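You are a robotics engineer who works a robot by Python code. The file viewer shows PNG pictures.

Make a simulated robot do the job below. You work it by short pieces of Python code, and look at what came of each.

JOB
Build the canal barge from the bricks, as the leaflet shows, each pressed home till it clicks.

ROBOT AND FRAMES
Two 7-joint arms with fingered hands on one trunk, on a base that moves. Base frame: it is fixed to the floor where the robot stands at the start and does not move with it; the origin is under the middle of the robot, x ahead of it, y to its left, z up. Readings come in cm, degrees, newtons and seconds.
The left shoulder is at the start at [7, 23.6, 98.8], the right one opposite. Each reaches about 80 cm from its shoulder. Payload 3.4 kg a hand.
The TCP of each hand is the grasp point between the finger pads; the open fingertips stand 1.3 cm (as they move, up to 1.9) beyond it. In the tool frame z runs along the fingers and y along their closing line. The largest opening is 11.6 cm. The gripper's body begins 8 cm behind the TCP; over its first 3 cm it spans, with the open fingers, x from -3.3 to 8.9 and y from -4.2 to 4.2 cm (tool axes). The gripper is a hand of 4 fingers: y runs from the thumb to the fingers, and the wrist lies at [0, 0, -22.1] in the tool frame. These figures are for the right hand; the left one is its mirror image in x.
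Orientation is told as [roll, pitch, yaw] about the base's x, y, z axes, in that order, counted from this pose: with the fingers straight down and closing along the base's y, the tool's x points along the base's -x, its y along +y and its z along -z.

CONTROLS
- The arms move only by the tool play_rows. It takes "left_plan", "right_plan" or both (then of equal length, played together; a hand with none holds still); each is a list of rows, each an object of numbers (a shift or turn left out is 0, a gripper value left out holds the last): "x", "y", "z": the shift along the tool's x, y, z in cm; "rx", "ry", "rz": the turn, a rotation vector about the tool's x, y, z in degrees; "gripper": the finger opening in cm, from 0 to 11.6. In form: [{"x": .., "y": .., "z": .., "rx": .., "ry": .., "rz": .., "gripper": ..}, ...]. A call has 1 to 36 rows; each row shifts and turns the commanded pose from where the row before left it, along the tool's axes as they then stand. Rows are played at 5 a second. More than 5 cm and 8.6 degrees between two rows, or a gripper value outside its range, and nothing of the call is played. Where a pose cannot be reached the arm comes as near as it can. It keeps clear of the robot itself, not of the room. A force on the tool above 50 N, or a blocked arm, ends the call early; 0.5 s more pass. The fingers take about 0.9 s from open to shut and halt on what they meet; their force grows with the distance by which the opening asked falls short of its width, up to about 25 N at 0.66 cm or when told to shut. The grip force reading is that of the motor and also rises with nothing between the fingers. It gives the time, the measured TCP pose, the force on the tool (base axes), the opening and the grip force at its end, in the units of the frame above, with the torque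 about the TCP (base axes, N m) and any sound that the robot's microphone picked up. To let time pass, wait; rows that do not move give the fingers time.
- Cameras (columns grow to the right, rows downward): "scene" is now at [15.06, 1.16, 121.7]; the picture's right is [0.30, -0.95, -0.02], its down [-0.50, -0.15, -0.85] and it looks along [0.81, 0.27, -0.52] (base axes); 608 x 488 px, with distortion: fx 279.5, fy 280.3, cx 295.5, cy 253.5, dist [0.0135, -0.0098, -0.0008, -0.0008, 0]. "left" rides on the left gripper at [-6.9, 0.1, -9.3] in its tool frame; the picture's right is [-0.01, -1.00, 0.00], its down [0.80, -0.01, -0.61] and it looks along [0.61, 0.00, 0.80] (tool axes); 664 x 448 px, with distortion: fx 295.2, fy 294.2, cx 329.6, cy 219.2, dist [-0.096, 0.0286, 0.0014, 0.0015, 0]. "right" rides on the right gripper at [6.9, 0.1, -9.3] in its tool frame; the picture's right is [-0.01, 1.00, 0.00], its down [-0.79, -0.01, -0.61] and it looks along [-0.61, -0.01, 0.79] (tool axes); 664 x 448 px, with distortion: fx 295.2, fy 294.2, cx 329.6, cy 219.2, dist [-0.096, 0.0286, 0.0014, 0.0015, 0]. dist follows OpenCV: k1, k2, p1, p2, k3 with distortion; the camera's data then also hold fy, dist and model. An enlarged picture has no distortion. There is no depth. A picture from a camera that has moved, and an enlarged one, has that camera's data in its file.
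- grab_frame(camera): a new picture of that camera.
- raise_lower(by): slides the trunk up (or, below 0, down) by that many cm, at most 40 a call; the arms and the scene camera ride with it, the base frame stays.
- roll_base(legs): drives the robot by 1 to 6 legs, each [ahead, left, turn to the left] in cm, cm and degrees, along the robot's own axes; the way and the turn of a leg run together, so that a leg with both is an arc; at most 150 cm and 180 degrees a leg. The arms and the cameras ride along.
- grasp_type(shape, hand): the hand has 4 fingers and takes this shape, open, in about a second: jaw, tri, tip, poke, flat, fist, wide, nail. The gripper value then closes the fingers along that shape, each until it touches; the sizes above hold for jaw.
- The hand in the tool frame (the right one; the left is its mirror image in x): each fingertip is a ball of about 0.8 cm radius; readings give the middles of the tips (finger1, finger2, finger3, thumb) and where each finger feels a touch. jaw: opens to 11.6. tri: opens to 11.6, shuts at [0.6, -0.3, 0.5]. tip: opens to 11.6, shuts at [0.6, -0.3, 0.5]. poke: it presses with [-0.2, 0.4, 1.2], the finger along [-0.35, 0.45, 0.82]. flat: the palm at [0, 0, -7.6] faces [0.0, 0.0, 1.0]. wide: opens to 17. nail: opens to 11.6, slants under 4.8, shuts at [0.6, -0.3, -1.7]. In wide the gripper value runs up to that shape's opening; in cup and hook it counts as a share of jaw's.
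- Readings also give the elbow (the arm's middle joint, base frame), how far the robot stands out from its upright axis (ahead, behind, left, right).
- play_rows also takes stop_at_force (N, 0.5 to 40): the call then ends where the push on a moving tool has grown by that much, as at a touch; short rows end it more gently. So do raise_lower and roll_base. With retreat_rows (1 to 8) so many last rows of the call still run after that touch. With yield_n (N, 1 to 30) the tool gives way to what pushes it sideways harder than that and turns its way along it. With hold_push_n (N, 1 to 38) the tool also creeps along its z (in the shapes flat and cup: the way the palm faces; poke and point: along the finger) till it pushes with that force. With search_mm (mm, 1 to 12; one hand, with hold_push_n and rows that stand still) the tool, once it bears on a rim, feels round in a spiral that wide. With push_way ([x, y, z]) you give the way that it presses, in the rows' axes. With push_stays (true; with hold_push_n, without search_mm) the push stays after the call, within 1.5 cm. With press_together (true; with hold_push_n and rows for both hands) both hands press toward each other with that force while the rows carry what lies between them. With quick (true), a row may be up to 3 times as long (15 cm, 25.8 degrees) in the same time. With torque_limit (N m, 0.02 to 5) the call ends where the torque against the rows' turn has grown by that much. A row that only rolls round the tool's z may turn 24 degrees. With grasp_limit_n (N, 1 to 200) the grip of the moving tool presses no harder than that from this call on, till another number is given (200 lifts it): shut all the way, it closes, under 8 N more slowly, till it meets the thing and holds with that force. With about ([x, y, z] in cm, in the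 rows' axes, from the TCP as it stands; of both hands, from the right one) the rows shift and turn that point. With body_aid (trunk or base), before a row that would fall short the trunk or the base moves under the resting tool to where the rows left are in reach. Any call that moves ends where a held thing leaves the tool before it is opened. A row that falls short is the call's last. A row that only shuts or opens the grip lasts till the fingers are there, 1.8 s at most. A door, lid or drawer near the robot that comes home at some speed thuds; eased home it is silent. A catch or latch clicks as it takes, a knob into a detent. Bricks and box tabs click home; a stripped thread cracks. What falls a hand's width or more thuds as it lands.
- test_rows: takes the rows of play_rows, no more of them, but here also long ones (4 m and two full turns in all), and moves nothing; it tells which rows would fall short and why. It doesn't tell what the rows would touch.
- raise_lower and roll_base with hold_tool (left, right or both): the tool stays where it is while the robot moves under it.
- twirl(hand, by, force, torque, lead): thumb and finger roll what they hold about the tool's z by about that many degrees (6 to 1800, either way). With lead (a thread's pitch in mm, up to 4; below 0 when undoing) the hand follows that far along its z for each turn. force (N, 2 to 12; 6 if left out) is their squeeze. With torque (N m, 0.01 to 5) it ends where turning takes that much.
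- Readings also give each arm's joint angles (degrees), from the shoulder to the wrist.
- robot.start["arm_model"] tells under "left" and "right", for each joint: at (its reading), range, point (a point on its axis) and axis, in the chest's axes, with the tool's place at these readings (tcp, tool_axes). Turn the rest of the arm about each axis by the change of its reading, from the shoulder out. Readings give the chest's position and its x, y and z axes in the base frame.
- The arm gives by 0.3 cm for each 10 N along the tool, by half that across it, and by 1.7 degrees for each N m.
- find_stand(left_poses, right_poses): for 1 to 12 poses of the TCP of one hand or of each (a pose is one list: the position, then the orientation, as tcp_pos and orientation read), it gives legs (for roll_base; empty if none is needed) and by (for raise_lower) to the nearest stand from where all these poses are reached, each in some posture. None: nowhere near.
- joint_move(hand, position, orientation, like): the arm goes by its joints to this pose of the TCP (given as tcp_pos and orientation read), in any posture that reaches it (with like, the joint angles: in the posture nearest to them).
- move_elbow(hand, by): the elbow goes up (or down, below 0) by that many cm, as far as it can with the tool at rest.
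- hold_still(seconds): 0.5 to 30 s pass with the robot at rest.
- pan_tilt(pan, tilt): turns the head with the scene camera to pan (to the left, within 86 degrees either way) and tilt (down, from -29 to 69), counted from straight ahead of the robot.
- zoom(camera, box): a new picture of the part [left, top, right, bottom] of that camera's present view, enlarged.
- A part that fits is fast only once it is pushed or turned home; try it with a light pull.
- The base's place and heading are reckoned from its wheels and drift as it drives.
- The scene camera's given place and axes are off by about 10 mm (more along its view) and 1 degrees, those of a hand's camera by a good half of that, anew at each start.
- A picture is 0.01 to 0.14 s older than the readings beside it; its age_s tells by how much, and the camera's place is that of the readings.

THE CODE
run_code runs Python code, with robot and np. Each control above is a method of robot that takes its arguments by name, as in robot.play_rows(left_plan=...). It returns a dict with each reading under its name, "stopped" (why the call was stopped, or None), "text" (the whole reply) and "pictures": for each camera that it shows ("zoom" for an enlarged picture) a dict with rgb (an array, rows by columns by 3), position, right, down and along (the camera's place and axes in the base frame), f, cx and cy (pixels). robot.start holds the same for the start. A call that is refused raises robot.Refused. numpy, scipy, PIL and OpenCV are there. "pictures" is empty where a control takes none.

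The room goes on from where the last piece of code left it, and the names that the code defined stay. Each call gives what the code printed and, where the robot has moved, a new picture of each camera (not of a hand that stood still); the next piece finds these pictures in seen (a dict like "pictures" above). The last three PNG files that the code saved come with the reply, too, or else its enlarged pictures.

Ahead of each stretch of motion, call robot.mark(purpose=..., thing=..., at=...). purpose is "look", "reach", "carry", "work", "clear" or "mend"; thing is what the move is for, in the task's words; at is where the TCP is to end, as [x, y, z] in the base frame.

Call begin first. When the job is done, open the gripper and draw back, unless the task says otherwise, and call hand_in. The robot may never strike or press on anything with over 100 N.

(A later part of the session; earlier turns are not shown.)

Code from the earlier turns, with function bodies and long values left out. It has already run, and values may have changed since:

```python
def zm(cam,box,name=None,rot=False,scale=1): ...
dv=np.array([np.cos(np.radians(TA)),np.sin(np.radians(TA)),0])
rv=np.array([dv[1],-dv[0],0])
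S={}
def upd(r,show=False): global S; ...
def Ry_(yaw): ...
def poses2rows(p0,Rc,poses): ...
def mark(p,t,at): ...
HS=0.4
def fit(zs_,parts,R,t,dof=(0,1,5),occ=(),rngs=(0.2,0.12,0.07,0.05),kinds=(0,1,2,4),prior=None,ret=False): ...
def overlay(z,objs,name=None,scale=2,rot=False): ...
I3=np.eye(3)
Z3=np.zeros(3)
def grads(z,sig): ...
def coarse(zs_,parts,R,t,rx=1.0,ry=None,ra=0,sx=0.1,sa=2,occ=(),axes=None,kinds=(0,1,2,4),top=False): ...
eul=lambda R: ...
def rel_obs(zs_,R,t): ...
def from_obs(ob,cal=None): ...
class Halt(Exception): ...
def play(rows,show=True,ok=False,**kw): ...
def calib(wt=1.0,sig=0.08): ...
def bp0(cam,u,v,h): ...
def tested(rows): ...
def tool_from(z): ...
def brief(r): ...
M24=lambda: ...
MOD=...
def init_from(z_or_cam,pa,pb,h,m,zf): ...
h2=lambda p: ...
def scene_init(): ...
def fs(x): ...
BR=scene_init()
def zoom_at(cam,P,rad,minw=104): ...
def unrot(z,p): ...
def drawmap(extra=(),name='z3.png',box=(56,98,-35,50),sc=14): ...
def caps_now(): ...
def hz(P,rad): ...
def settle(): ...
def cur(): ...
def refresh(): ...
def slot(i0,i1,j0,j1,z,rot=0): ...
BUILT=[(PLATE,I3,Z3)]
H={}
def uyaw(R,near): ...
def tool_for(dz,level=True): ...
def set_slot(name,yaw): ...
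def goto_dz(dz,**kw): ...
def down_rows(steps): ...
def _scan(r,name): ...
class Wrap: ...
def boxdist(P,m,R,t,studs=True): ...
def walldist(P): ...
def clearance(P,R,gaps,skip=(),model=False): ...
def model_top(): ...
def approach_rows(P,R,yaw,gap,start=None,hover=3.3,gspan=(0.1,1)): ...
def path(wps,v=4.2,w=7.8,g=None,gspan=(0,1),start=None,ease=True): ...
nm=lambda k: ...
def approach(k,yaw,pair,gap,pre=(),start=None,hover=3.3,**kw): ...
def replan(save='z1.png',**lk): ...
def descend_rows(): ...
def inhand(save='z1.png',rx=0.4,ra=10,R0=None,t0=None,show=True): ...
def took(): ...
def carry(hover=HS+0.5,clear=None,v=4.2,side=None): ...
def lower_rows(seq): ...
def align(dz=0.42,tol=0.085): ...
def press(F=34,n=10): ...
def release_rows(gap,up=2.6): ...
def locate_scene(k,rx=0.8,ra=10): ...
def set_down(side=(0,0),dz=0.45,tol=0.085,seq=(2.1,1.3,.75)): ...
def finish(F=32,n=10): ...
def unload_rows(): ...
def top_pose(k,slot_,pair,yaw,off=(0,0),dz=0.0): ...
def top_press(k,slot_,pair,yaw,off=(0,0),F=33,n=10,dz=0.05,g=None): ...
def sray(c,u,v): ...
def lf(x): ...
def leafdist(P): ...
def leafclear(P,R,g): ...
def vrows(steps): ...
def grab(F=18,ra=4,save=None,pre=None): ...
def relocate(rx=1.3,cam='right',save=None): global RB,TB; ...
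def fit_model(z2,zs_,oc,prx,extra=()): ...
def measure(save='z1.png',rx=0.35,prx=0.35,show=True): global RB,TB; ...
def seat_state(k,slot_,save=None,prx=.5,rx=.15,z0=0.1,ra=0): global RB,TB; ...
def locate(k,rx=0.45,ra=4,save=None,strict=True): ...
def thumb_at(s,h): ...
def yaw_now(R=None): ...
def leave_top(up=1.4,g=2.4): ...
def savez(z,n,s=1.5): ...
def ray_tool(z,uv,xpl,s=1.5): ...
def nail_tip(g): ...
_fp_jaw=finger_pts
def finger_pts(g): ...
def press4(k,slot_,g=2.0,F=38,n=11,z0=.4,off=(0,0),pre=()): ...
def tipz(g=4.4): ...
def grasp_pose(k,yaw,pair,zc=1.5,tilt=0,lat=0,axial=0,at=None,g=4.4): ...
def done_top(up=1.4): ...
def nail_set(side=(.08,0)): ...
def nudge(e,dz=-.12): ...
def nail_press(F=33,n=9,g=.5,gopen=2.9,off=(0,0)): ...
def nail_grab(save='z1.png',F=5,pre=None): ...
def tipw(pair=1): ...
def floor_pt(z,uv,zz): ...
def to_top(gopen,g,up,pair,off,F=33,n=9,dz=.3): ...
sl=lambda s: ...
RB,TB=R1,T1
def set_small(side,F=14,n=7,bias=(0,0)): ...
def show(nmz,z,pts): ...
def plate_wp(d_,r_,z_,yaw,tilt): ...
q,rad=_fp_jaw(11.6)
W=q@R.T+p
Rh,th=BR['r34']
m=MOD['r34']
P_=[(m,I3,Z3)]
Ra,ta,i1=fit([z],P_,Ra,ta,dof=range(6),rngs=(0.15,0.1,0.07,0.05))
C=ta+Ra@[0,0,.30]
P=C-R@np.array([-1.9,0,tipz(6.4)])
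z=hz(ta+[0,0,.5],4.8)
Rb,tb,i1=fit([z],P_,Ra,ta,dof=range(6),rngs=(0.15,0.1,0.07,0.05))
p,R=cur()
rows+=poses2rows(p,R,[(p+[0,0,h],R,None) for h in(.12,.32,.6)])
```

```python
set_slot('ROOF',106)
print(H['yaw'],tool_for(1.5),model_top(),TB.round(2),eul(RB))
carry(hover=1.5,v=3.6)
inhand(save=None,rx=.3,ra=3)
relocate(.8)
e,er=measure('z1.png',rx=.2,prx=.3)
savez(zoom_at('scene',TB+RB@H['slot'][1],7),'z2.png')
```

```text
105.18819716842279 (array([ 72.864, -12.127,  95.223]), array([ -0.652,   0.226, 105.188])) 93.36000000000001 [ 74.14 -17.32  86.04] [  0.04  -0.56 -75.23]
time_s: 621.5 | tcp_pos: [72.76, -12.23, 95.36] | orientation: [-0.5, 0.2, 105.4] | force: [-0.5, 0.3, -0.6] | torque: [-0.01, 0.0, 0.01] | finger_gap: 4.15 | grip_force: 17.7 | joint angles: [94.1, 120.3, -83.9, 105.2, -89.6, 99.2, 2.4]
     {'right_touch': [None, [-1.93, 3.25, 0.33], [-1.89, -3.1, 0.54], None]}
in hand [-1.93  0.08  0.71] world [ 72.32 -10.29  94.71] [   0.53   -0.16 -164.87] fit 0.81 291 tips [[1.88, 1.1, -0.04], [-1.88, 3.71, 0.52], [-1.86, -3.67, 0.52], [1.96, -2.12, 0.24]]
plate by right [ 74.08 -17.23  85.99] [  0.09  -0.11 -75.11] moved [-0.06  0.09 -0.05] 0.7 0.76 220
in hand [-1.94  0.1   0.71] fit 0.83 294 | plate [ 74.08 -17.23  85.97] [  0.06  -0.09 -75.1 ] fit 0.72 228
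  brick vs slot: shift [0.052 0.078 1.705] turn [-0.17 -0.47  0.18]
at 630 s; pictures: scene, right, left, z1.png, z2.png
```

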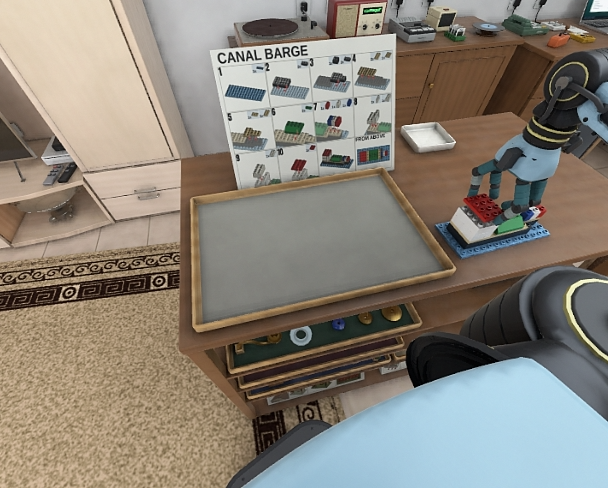

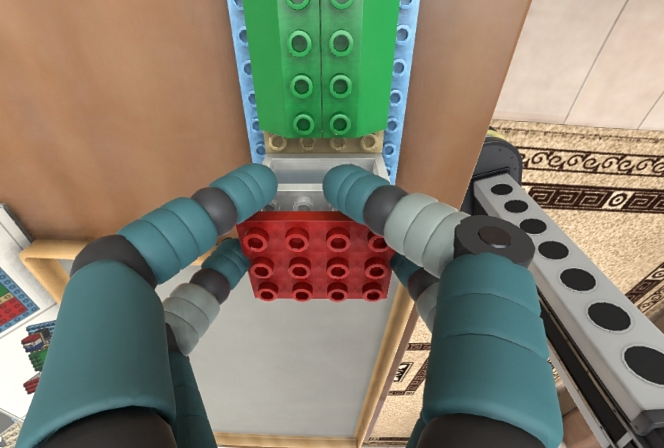

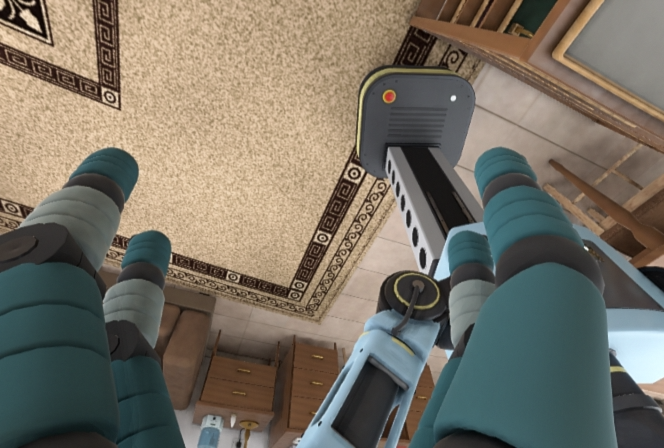

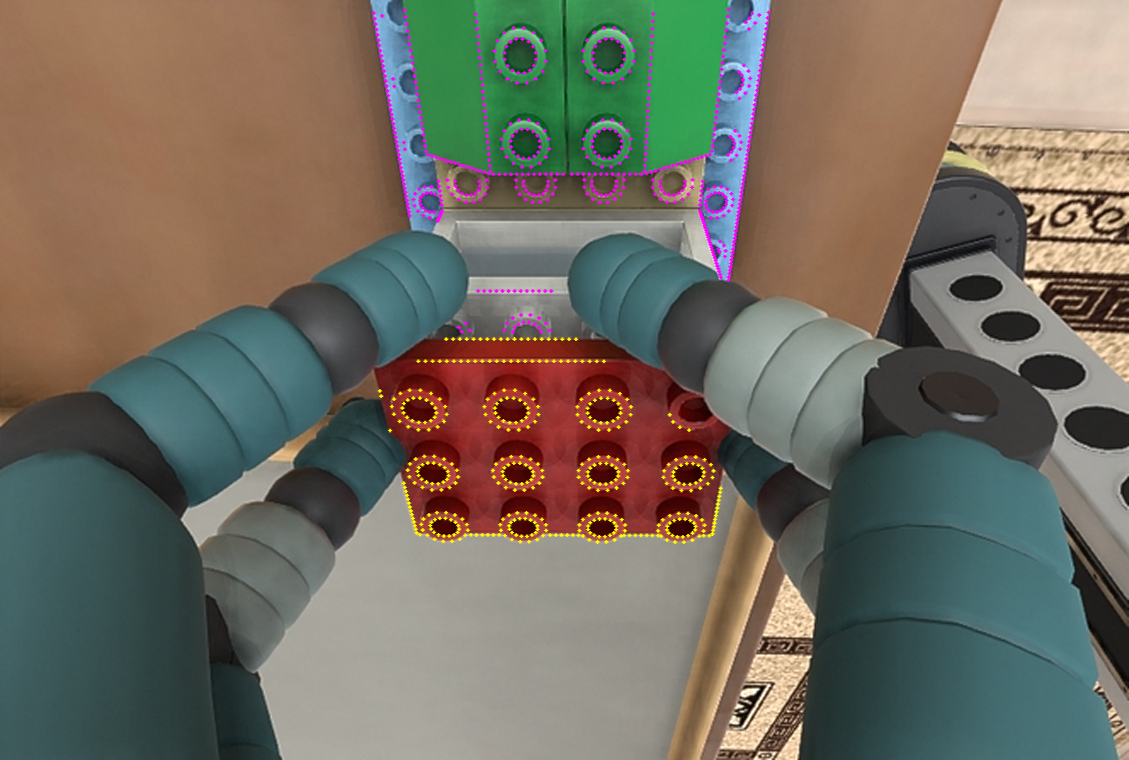

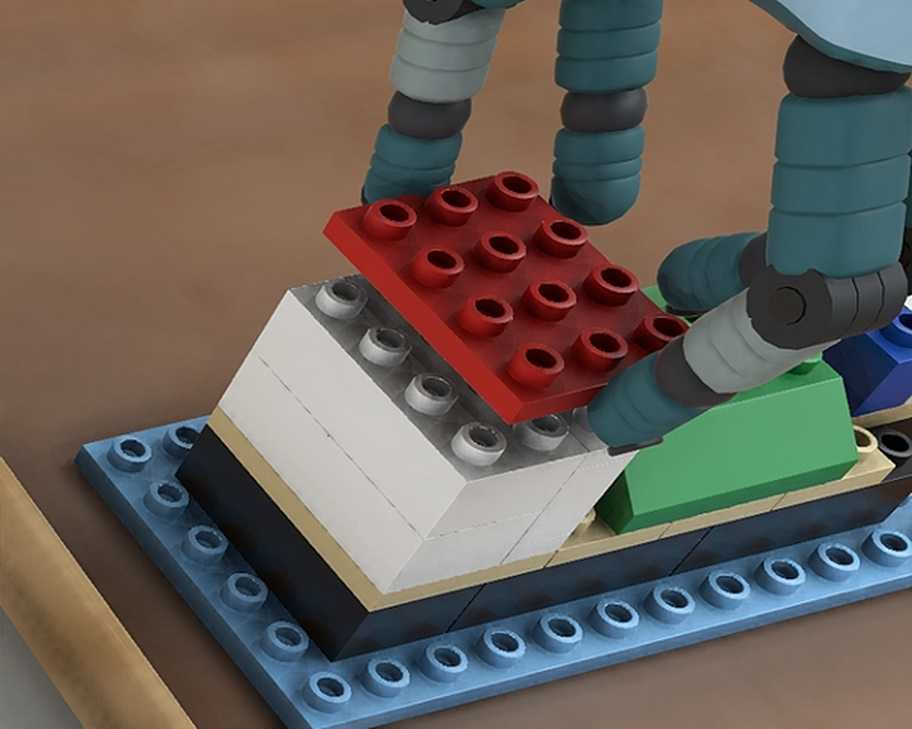

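```python
play(lower_rows([(1.25,(0,0)),(.9,(0,0)),(.7,(0,0))]))
e,er=measure('z1.png',rx=.15,prx=.3)
savez(zoom_at('scene',TB+RB@H['slot'][1],5),'z2.png')
```

```text
time_s: 632.4 | tcp_pos: [72.77, -12.0, 94.34] | orientation: [-0.6, -0.4, 104.9] | force: [-0.2, 0.5, -0.2] | torque: [0.02, -0.02, 0.01] | finger_gap: 4.15 | grip_force: 17.8 | joint angles: [93.8, 120.7, -85.5, 105.4, -89.4, 97.2, 2.8]
     {'right_touch': [None, [-1.84, 3.2, 0.36], [-1.91, -3.13, 0.52], None]}
in hand [-1.94  0.09  0.71] fit 0.85 301 | plate [ 73.98 -17.25  86.03] [ -0.01  -0.02 -75.07] fit 0.84 203
  brick vs slot: shift [-0.062  0.085  0.699] turn [-0.05 -0.01 -0.37]
at 637 s; pictures: scene, right, z1.png, z2.png
```

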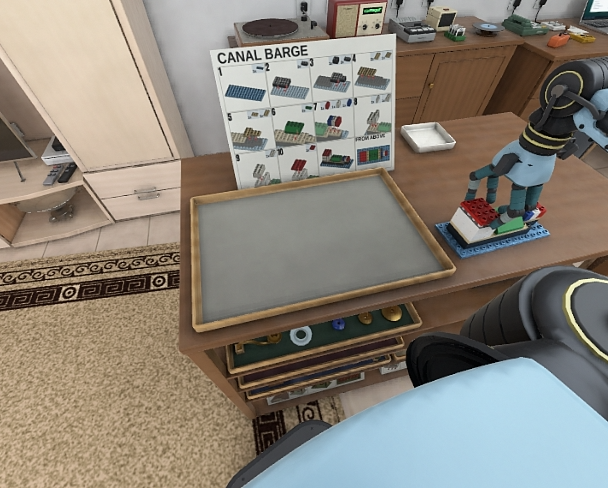

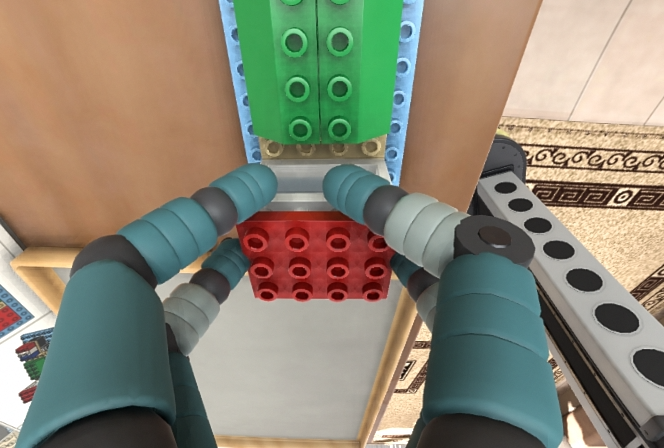

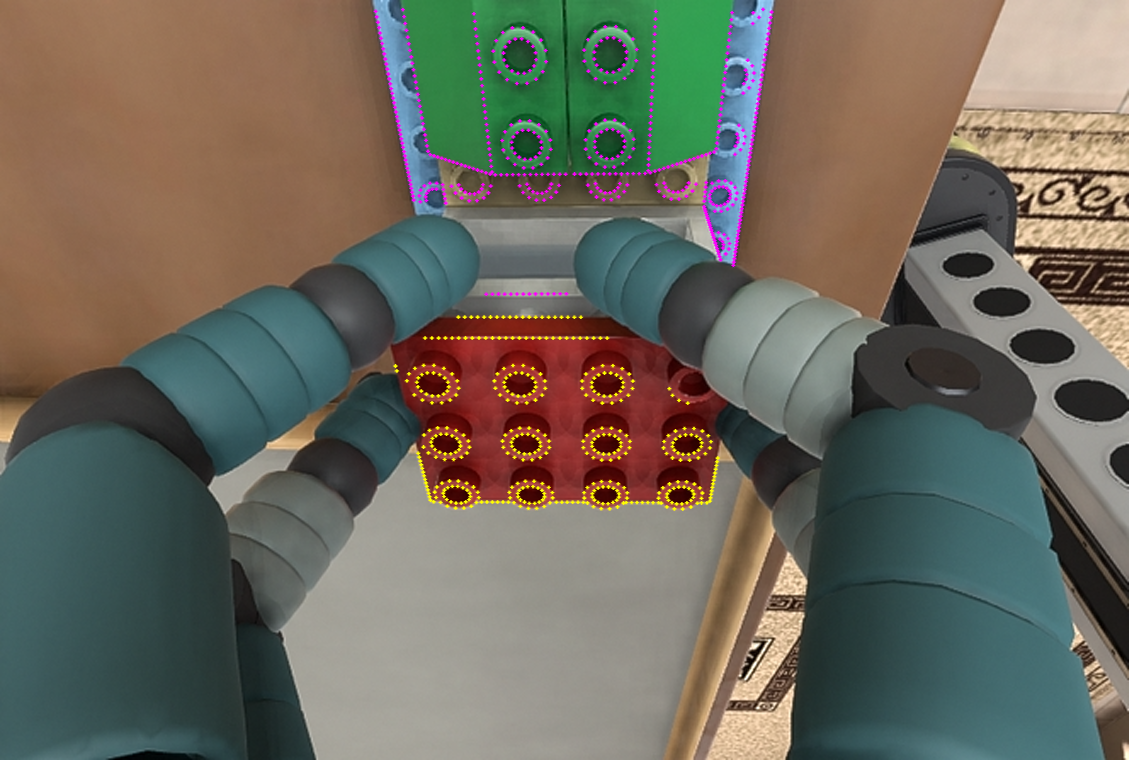

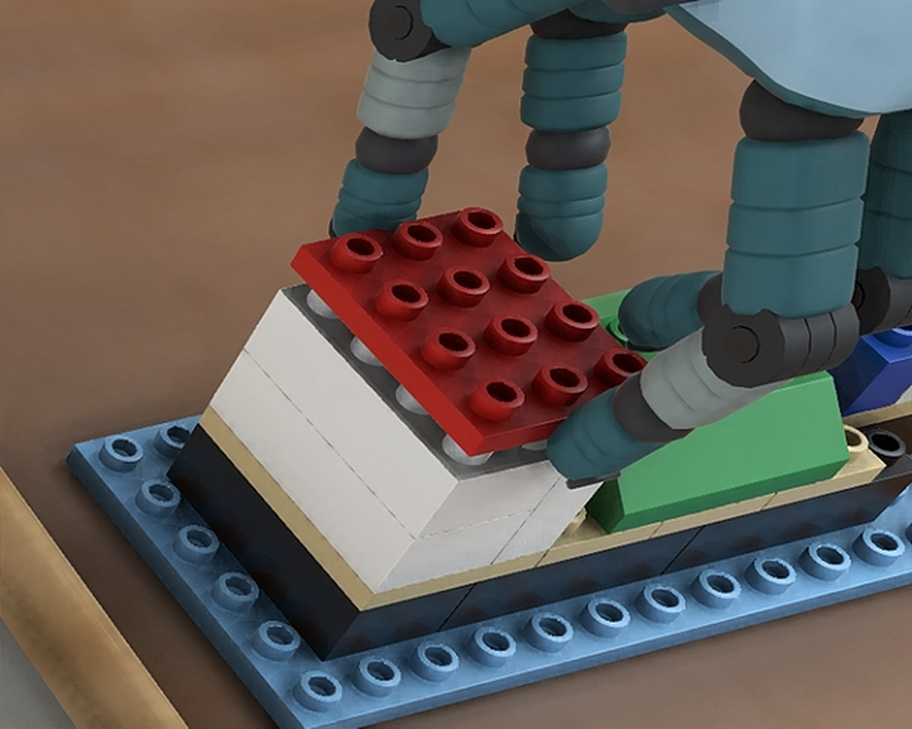

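```python
r=play(lower_rows([(.56,(0,0)),(.42,(0,0))]));print(r.get('heard'))
h=press(10,6);print('HEARD',h)
inhand(save=None,ra=0,rx=.25);e,er=measure('z1.png',rx=.12,prx=.4)
savez(zoom_at('scene',TB+RB@H['slot'][1],5),'z2.png')
```

```text
time_s: 639.6 | tcp_pos: [72.72, -12.34, 94.16] | orientation: [-0.6, -0.5, 105.4] | force: [0.1, 1.2, 0.9] | torque: [-0.01, -0.01, -0.02] | finger_gap: 4.15 | grip_force: 18.2 | joint angles: [93.6, 121.0, -85.9, 105.3, -89.5, 96.7, 1.9]
     {'right_touch': [None, [-1.95, 3.13, 0.42], [-1.93, -3.07, 0.45], None]}
None
time_s: 642.3 | tcp_pos: [72.72, -12.24, 93.83] | orientation: [-0.7, -0.6, 105.5] | force: [0.7, -2.6, 8.4] | torque: [0.19, 0.02, 0.0] | finger_gap: 4.13 | grip_force: 17.8 | joint angles: [93.5, 121.0, -86.2, 105.2, -89.3, 96.3, 1.8]
     {'right_mean force': [0.93, -1.38, 6.58], 'right_touch': [None, [-1.88, 3.25, 0.47], [-1.91, -3.13, 0.43], None]}
   tips [[1.88, 1.1, -0.04], [-1.89, 3.68, 0.41], [-1.86, -3.67, 0.52], [1.96, -2.12, 0.24]]
HEARD None
in hand [-1.91  0.05  0.56] world [ 72.21 -10.42  93.44] [  -0.23   -0.06 -165.02] fit 0.82 288 tips [[1.88, 1.1, -0.04], [-1.89, 3.68, 0.41], [-1.86, -3.67, 0.52], [1.96, -2.12, 0.24]]
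in hand [-1.91  0.05  0.56] fit 0.82 297 | plate [ 74.08 -17.3   85.96] [ -0.06   0.12 -75.13] fit 0.79 188
  brick vs slot: shift [ 0.049 -0.041  0.429] turn [-0.01  0.16  0.15]
at 648 s; pictures: scene, right, z1.png, z2.png
```

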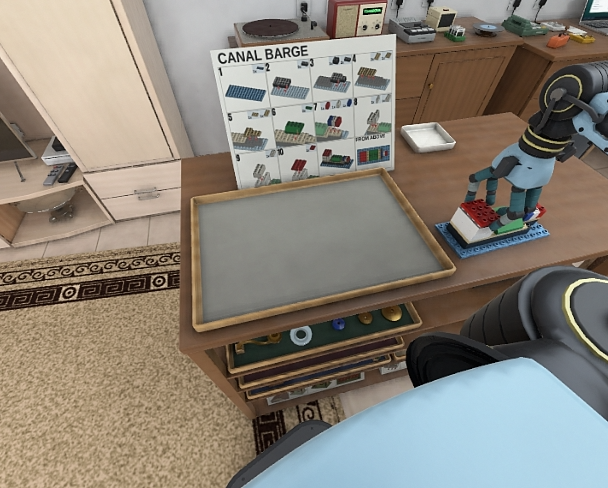

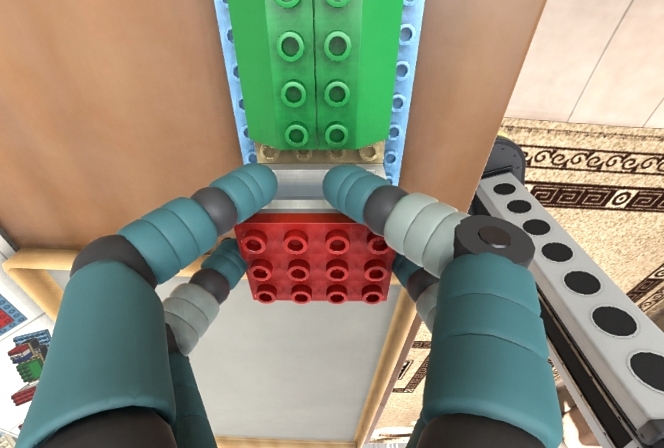

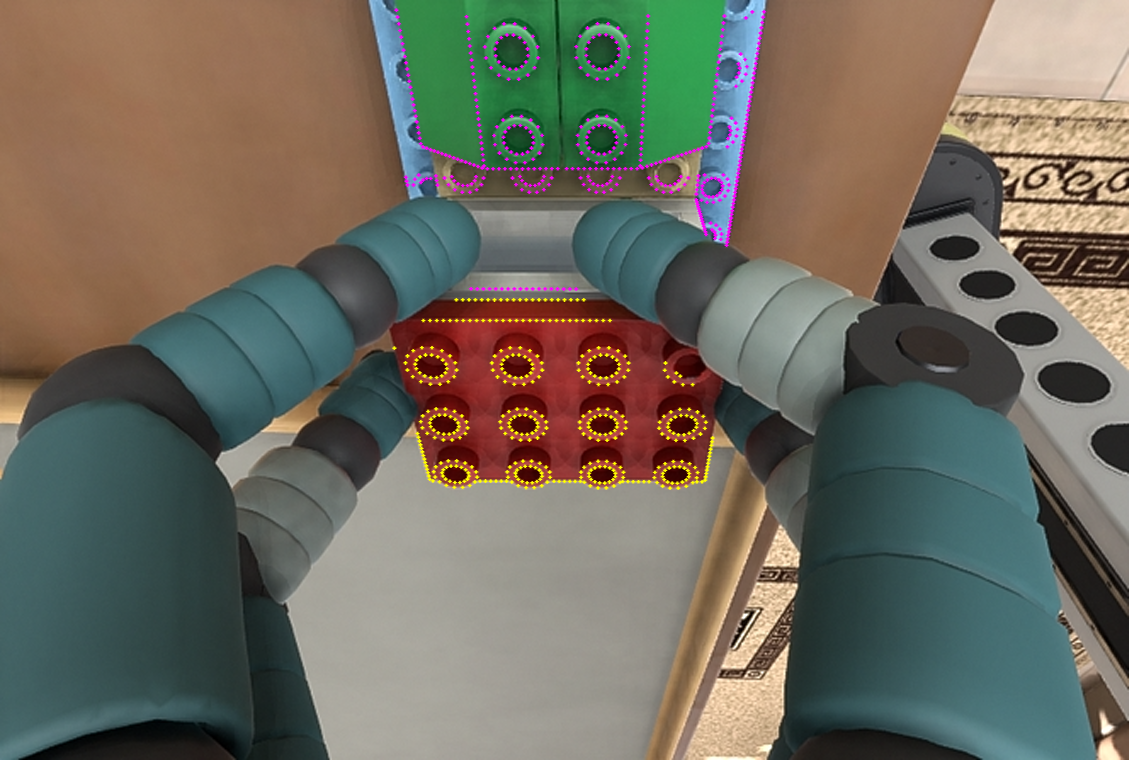

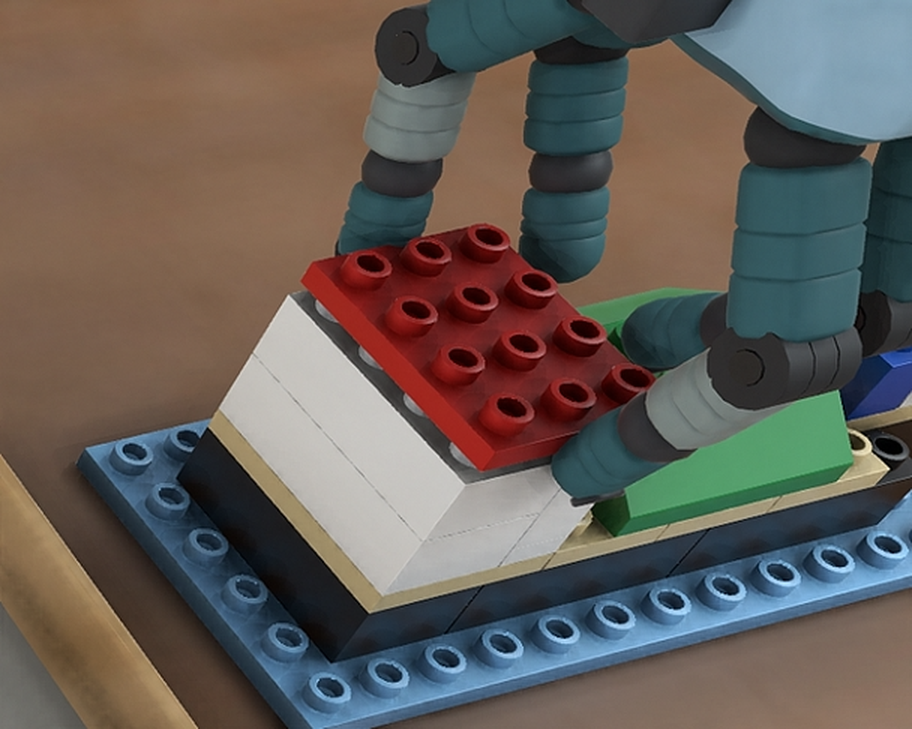

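```python
k='r34';Rl,tl=H['slot'];y0=eul(RB)[2];y=y0+90*round((yaw_now()[2]-y0)/90);Rt=Ry_(y)
P=TB+RB@(tl+[0,0,.42+MOD[k]['h']+HS+1.28+.25])
mark('work',nm(k),P-[0,0,.65])
play(unload_rows()+[dict(gripper=7.4)],show=False);settle();p,R=cur()
print(p.round(2),P.round(2),S['right_fingertips'])
play(poses2rows(p,R,[(np.r_[p[:2],p[2]+.7],R,None),(np.r_[p[:2]*.7+P[:2]*.3,P[2]-.3],Rt,None),(np.r_[p[:2]*.2+P[:2]*.8,P[2]+.05],Rt,None),(P,Rt,3.2),(P,Rt,3.2)]),grasp_limit_n=200)
e,er=seat_state(k,H['slot'],save='z1.png',rx=.2,z0=.4,ra=0)
print(S['right_fingertips'])
savez(zoom_at('scene',TB+RB@H['slot'][1],5),'z2.png')
```

```text
[ 72.99 -12.29  93.9 ] [ 72.24 -10.36  96.  ] [[1.93, 4.46, 0.5], [-1.93, 4.6, 0.45], [-1.89, -4.52, 0.56], [1.96, -4.56, 0.52]]
time_s: 651.4 | tcp_pos: [71.87, -10.37, 95.97] | orientation: [-0.4, 0.0, 105.0] | force: [0.1, -1.1, 0.2] | torque: [0.0, -0.02, -0.01] | finger_gap: 3.11 | grip_force: 0.0 | joint angles: [92.8, 121.0, -82.0, 109.5, -87.9, 99.7, 6.7]
plate [ 74.17 -17.31  86.02] [  0.13   0.06 -75.07] 0.79 332 | brick vs slot [ 0.017 -0.043  0.384] [-0.08 -0.34 -0.15] 0.78 213
[[1.9, 2.12, 0.41], [-1.89, 2.25, 0.4], [-1.8, -2.3, 0.41], [1.91, -2.21, 0.41]]
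at 651 s; pictures: scene, right, z1.png, z2.png
```

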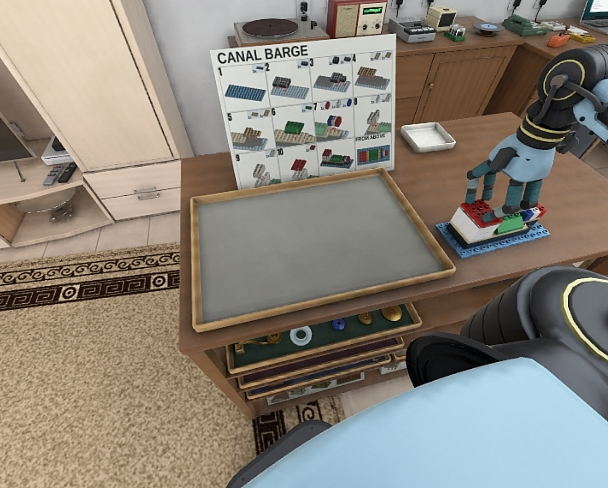

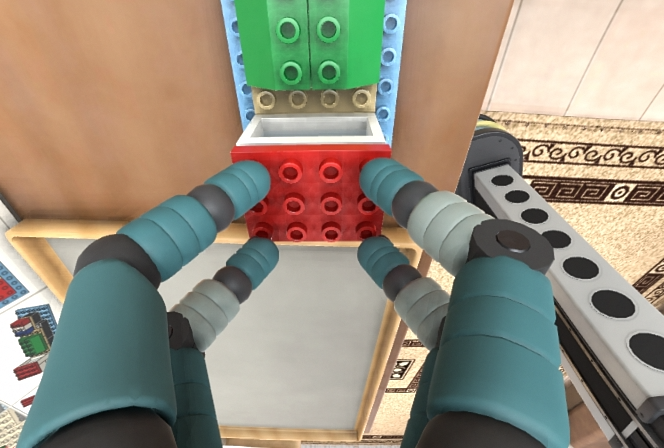

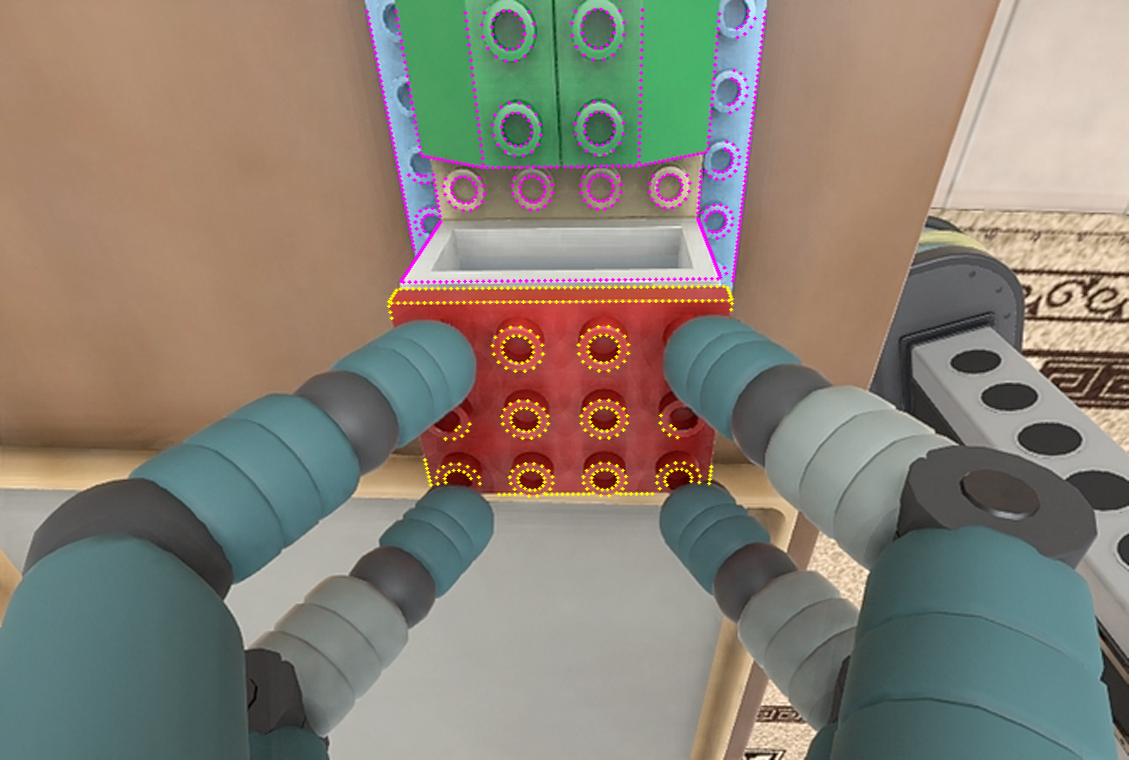

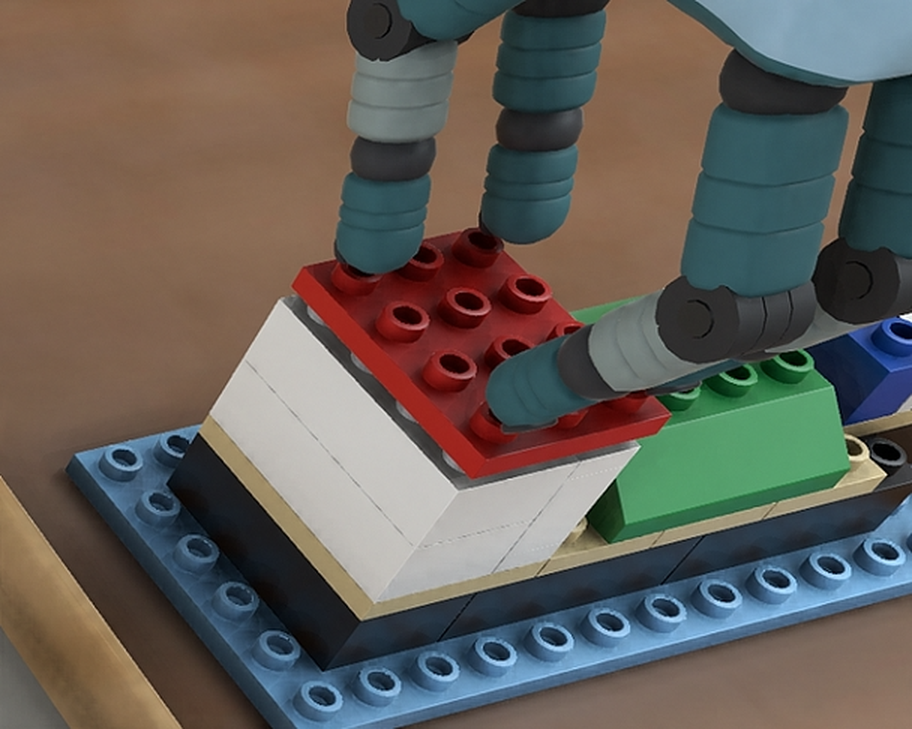

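```python
h=press4(k,H['slot'],g=3.2,F=37,n=11,z0=.38)
e,er=seat_state(k,H['slot'],save='z1.png',rx=.15,z0=.1,ra=0)
savez(zoom_at('scene',TB+RB@H['slot'][1],5),'z2.png')
```

```text
time_s: 654.7 | tcp_pos: [72.03, -9.99, 94.76] | orientation: [-0.6, 0.3, 104.9] | force: [0.0, 1.1, 37.3] | torque: [-0.14, -0.13, -0.01] | finger_gap: 2.69 | grip_force: 0.8 | joint angles: [91.5, 120.7, -84.3, 109.0, -88.6, 96.3, 6.4]
     {'right_mean force': [0.55, -0.49, 25.69], 'right_touch': [[1.87, 1.48, 0.64], [-1.54, 1.62, 0.74], [-1.73, -1.45, 0.91], [1.73, -1.77, 0.79]], 'heard': 'click'}
   tips [[1.87, 1.27, 0.08], [-1.9, 1.3, 0.03], [-1.92, -1.61, 0.13], [1.88, -1.61, 0.16]] HEARD click
plate [ 74.06 -17.35  85.96] [  0.03   0.04 -75.06] 0.73 299 | brick vs slot [-0.028  0.012 -0.023] [-0.13  0.01  0.02] 0.79 153
at 655 s; pictures: scene, right, left, z1.png, z2.png
```

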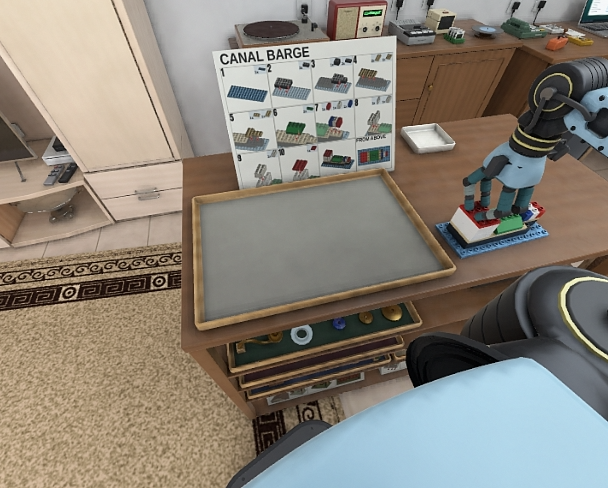

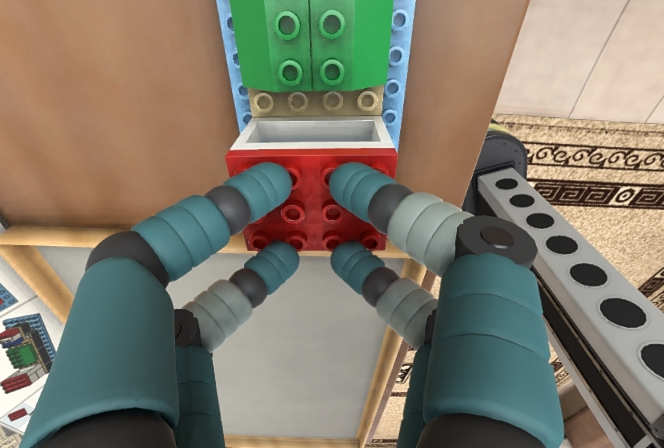

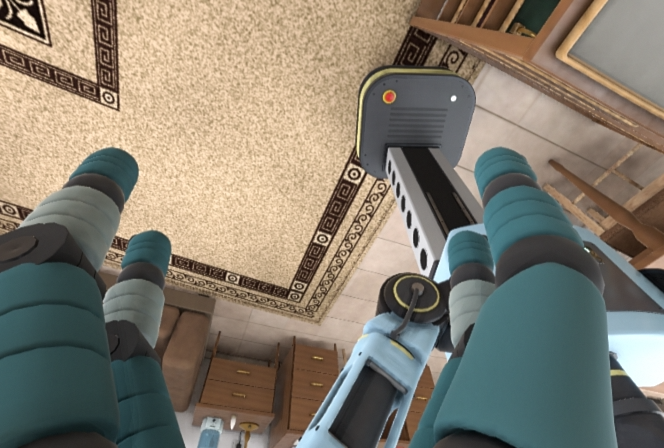

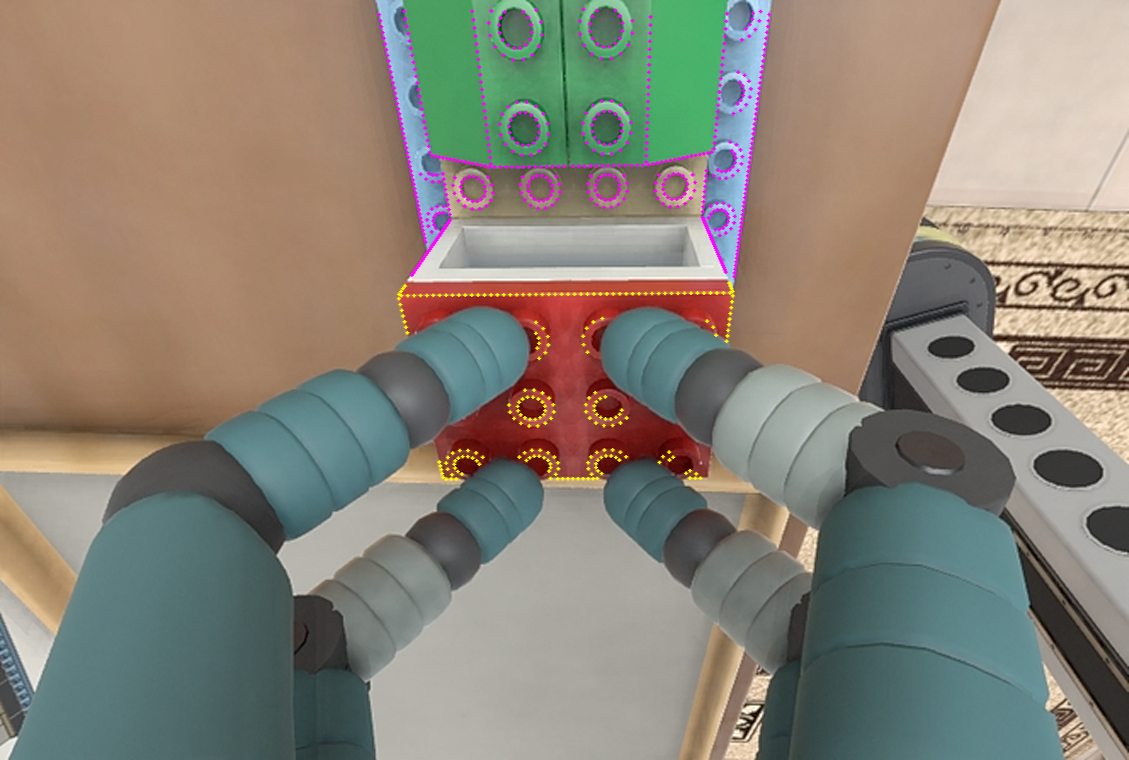

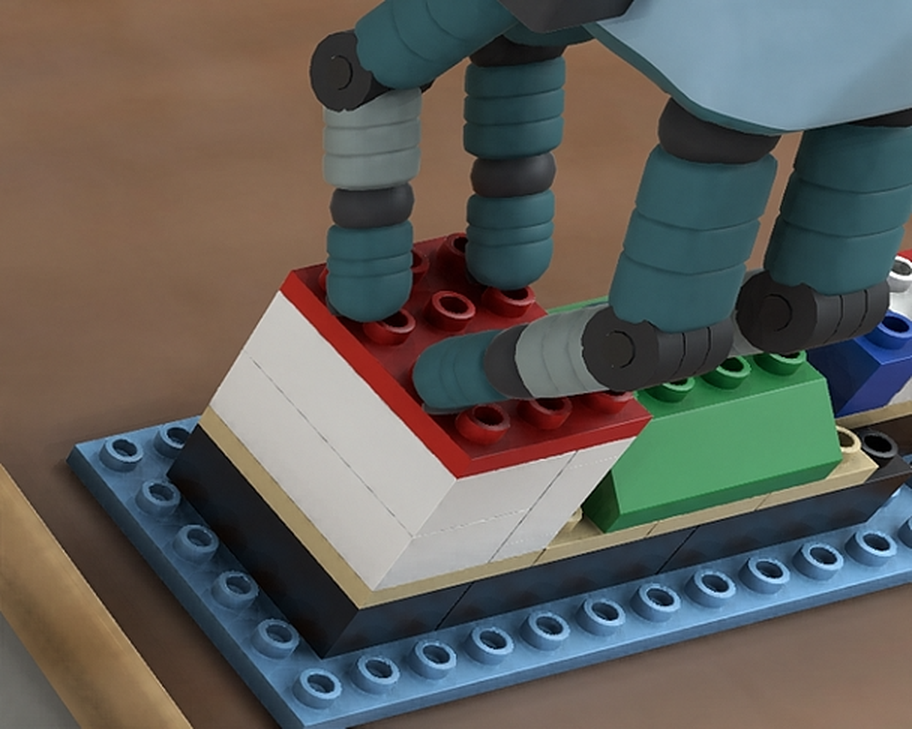

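```python
BUILT.append((MOD[H['k']],)+H['slot']);H.clear()
p,R=cur();y=yaw_now()[2]
Pend=np.r_[(TB+RB@np.array([7.5,-2.0,0]))[:2],105.]
mark('clear','canal barge',Pend)
w1=p+[0,0,2.6]
rows=poses2rows(p,R,[(p+[0,0,.6],R,None),(p+[0,0,1.4],R,None),(w1,R,None)])
rows+=path([(w1*.8+Pend*.2+[0,0,2.0],y),(Pend,y)],v=4.0,g=11.6,start=(w1,R))
play(tested(rows))
settle()
savez(zoom_at('scene',TB+[0,0,3],13),'z2.png',s=2)
savez(hz(TB+[0,0,3],13),'z1.png',s=1.8)
z=zm('scene',[315,128,400,180]);savez(z,'z3.png',s=2)
```

```text
time_s: 658.1 | tcp_pos: [74.39, -25.41, 103.78] | orientation: [0.8, -0.1, 104.7] | force: [0.0, -0.1, 0.2] | torque: [0.03, 0.01, -0.02] | finger_gap: 11.53 | grip_force: 0.0 | joint angles: [60.8, 116.9, -55.3, 69.0, -81.0, 102.9, -24.9]
at 658 s; pictures: scene, right, left, z2.png, z1.png, z3.png
```

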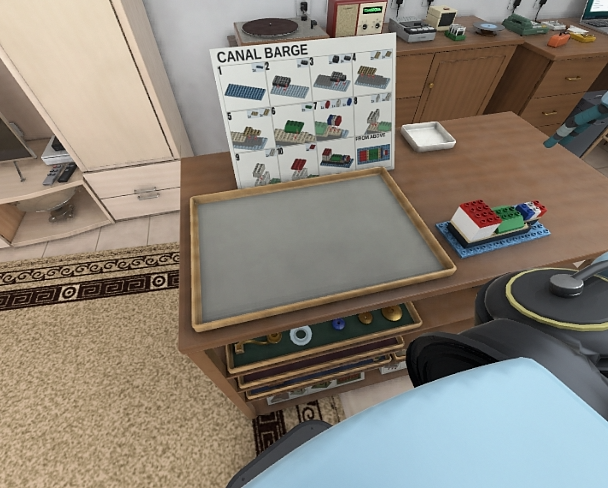

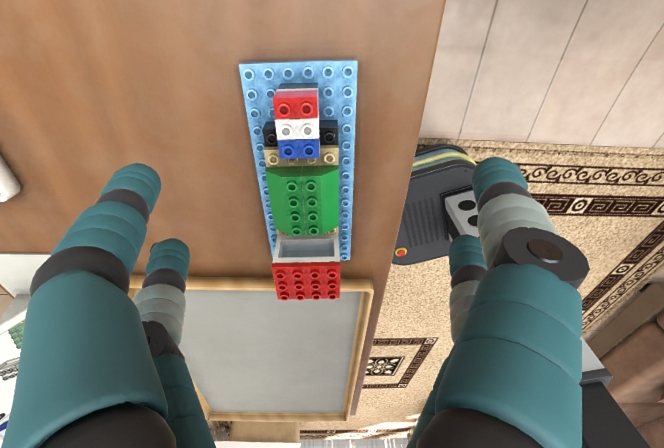

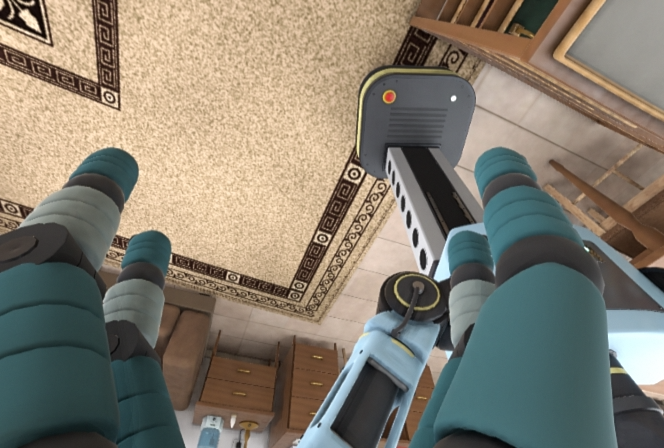

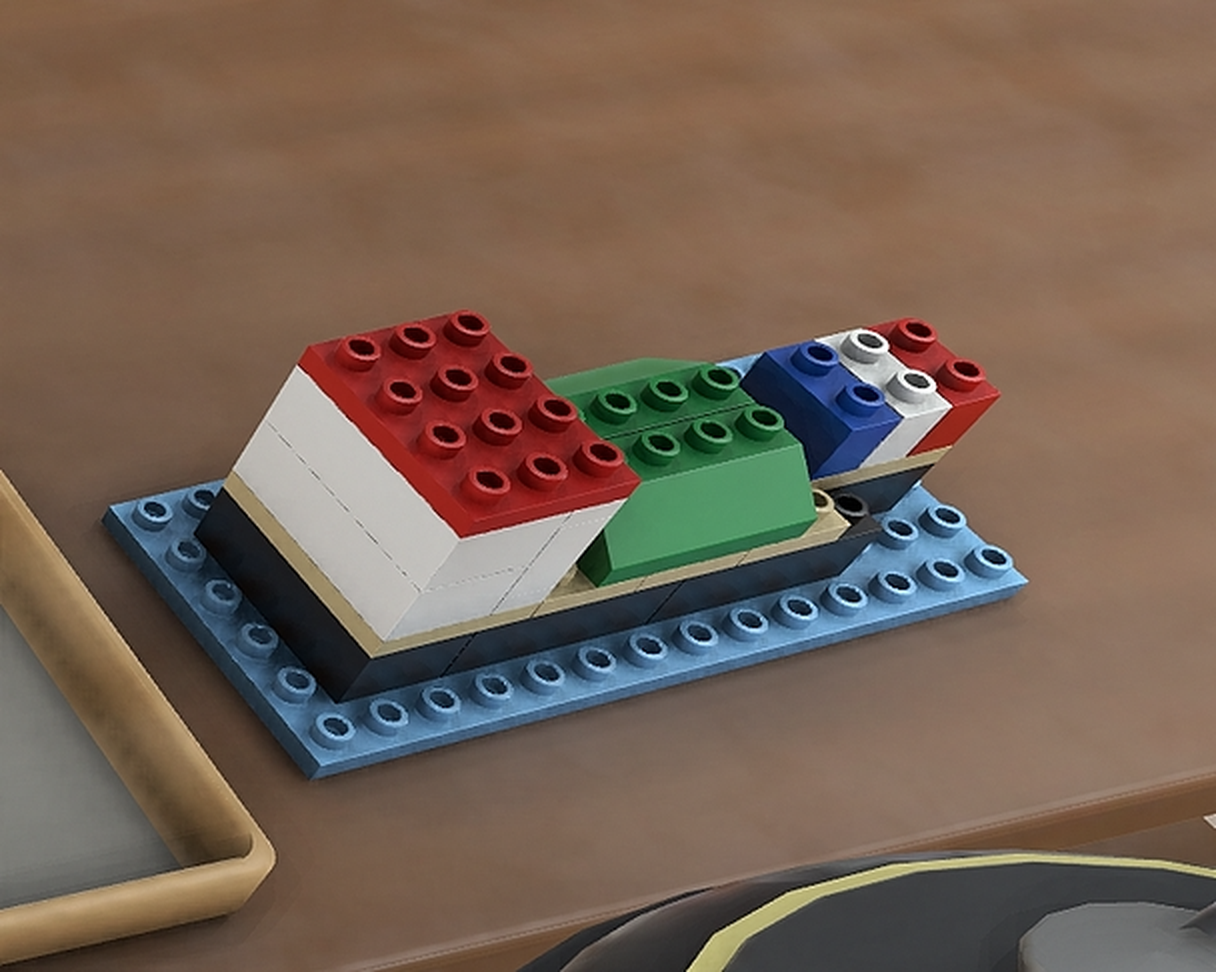

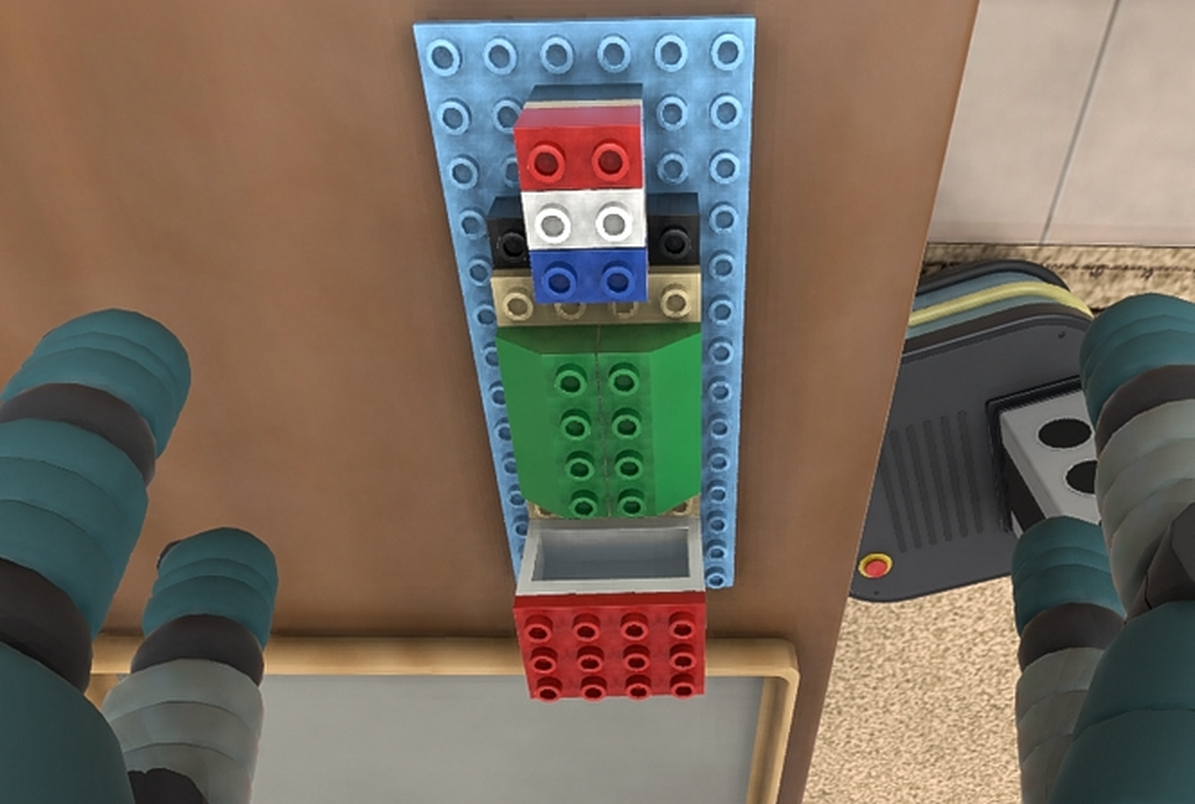

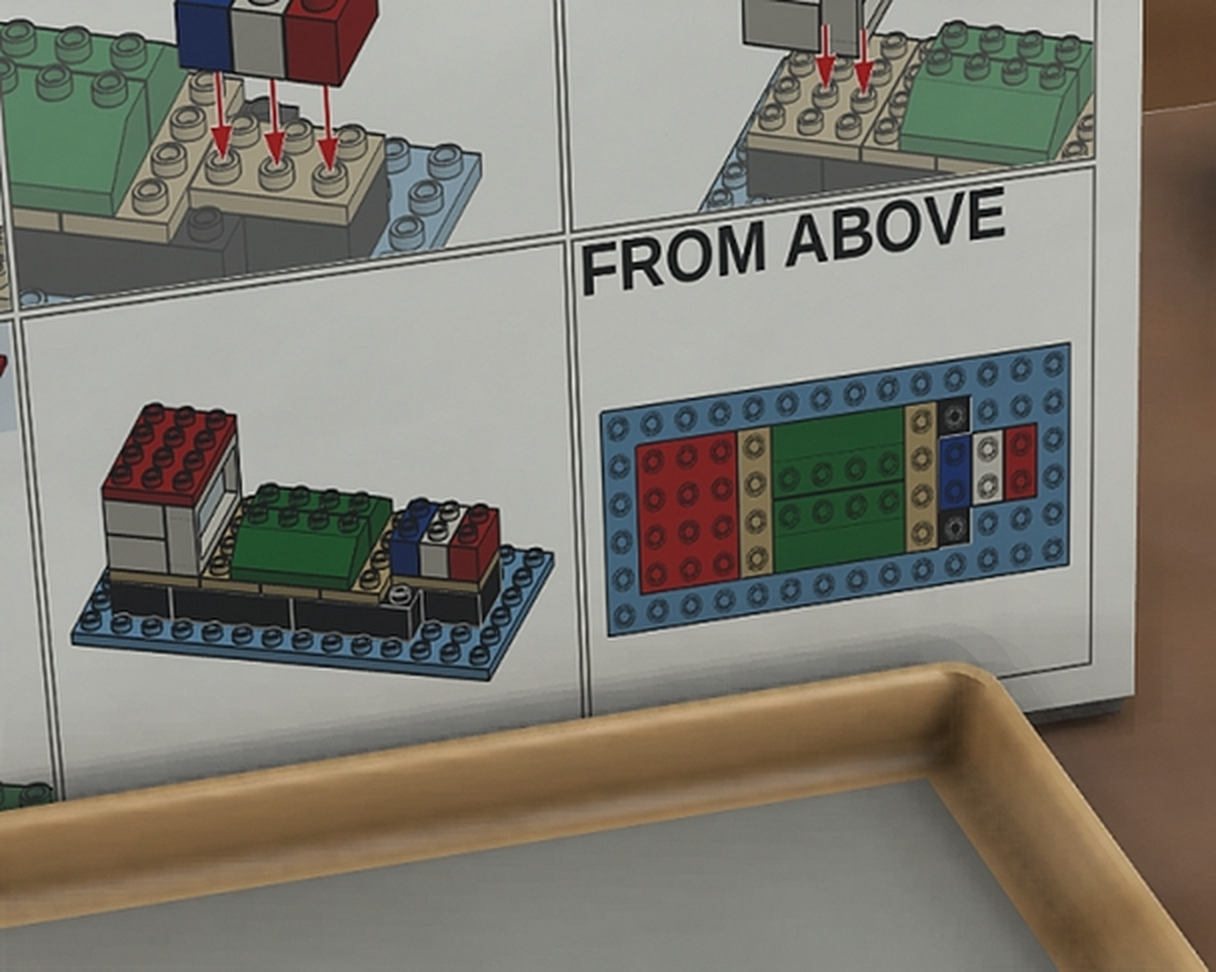

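```python
settle()
z=hz(TB+[0,0,3],13)
Rm,tm,s2=coarse([z],BUILT,RB,TB,.5,ra=1,sa=1,sx=0.08)
Rm,tm,i2=fit([z],BUILT,Rm,tm,dof=range(6),rngs=(0.15,0.1,0.07),kinds=(0,1))
print(len(BUILT),tm.round(2),eul(Rm),i2['inl'],i2['n'])
overlay(z,[(mm,Rm@Rl_,tm+Rm@tl_) for mm,Rl_,tl_ in BUILT],'z1.png',scale=1.8)
savez(zoom_at('scene',TB+RB@np.array([-5,0,3.5]),6.5),'z2.png',s=2)
savez(zoom_at('scene',TB+RB@np.array([5.5,0,2.5]),5.5),'z3.png',s=2)
print(S['right_finger_gap'],S['left_finger_gap'],S['right_contact_force'],S['left_contact_force'],S['right_touch'])
```

```text
21 [ 74.05 -17.39  85.93] [ -0.14  -0.07 -75.1 ] 0.58 1281
Traceback (most recent call last):
  File "code205", line 10, in <module>
    print(S['right_finger_gap'],S['left_finger_gap'],S['right_contact_force'],S['left_contact_force'],S['right_touch'])
                                                                                                      ~^^^^^^^^^^^^^^^
KeyError: 'right_touch'
at 658 s; pictures: z1.png, z2.png, z3.png
```

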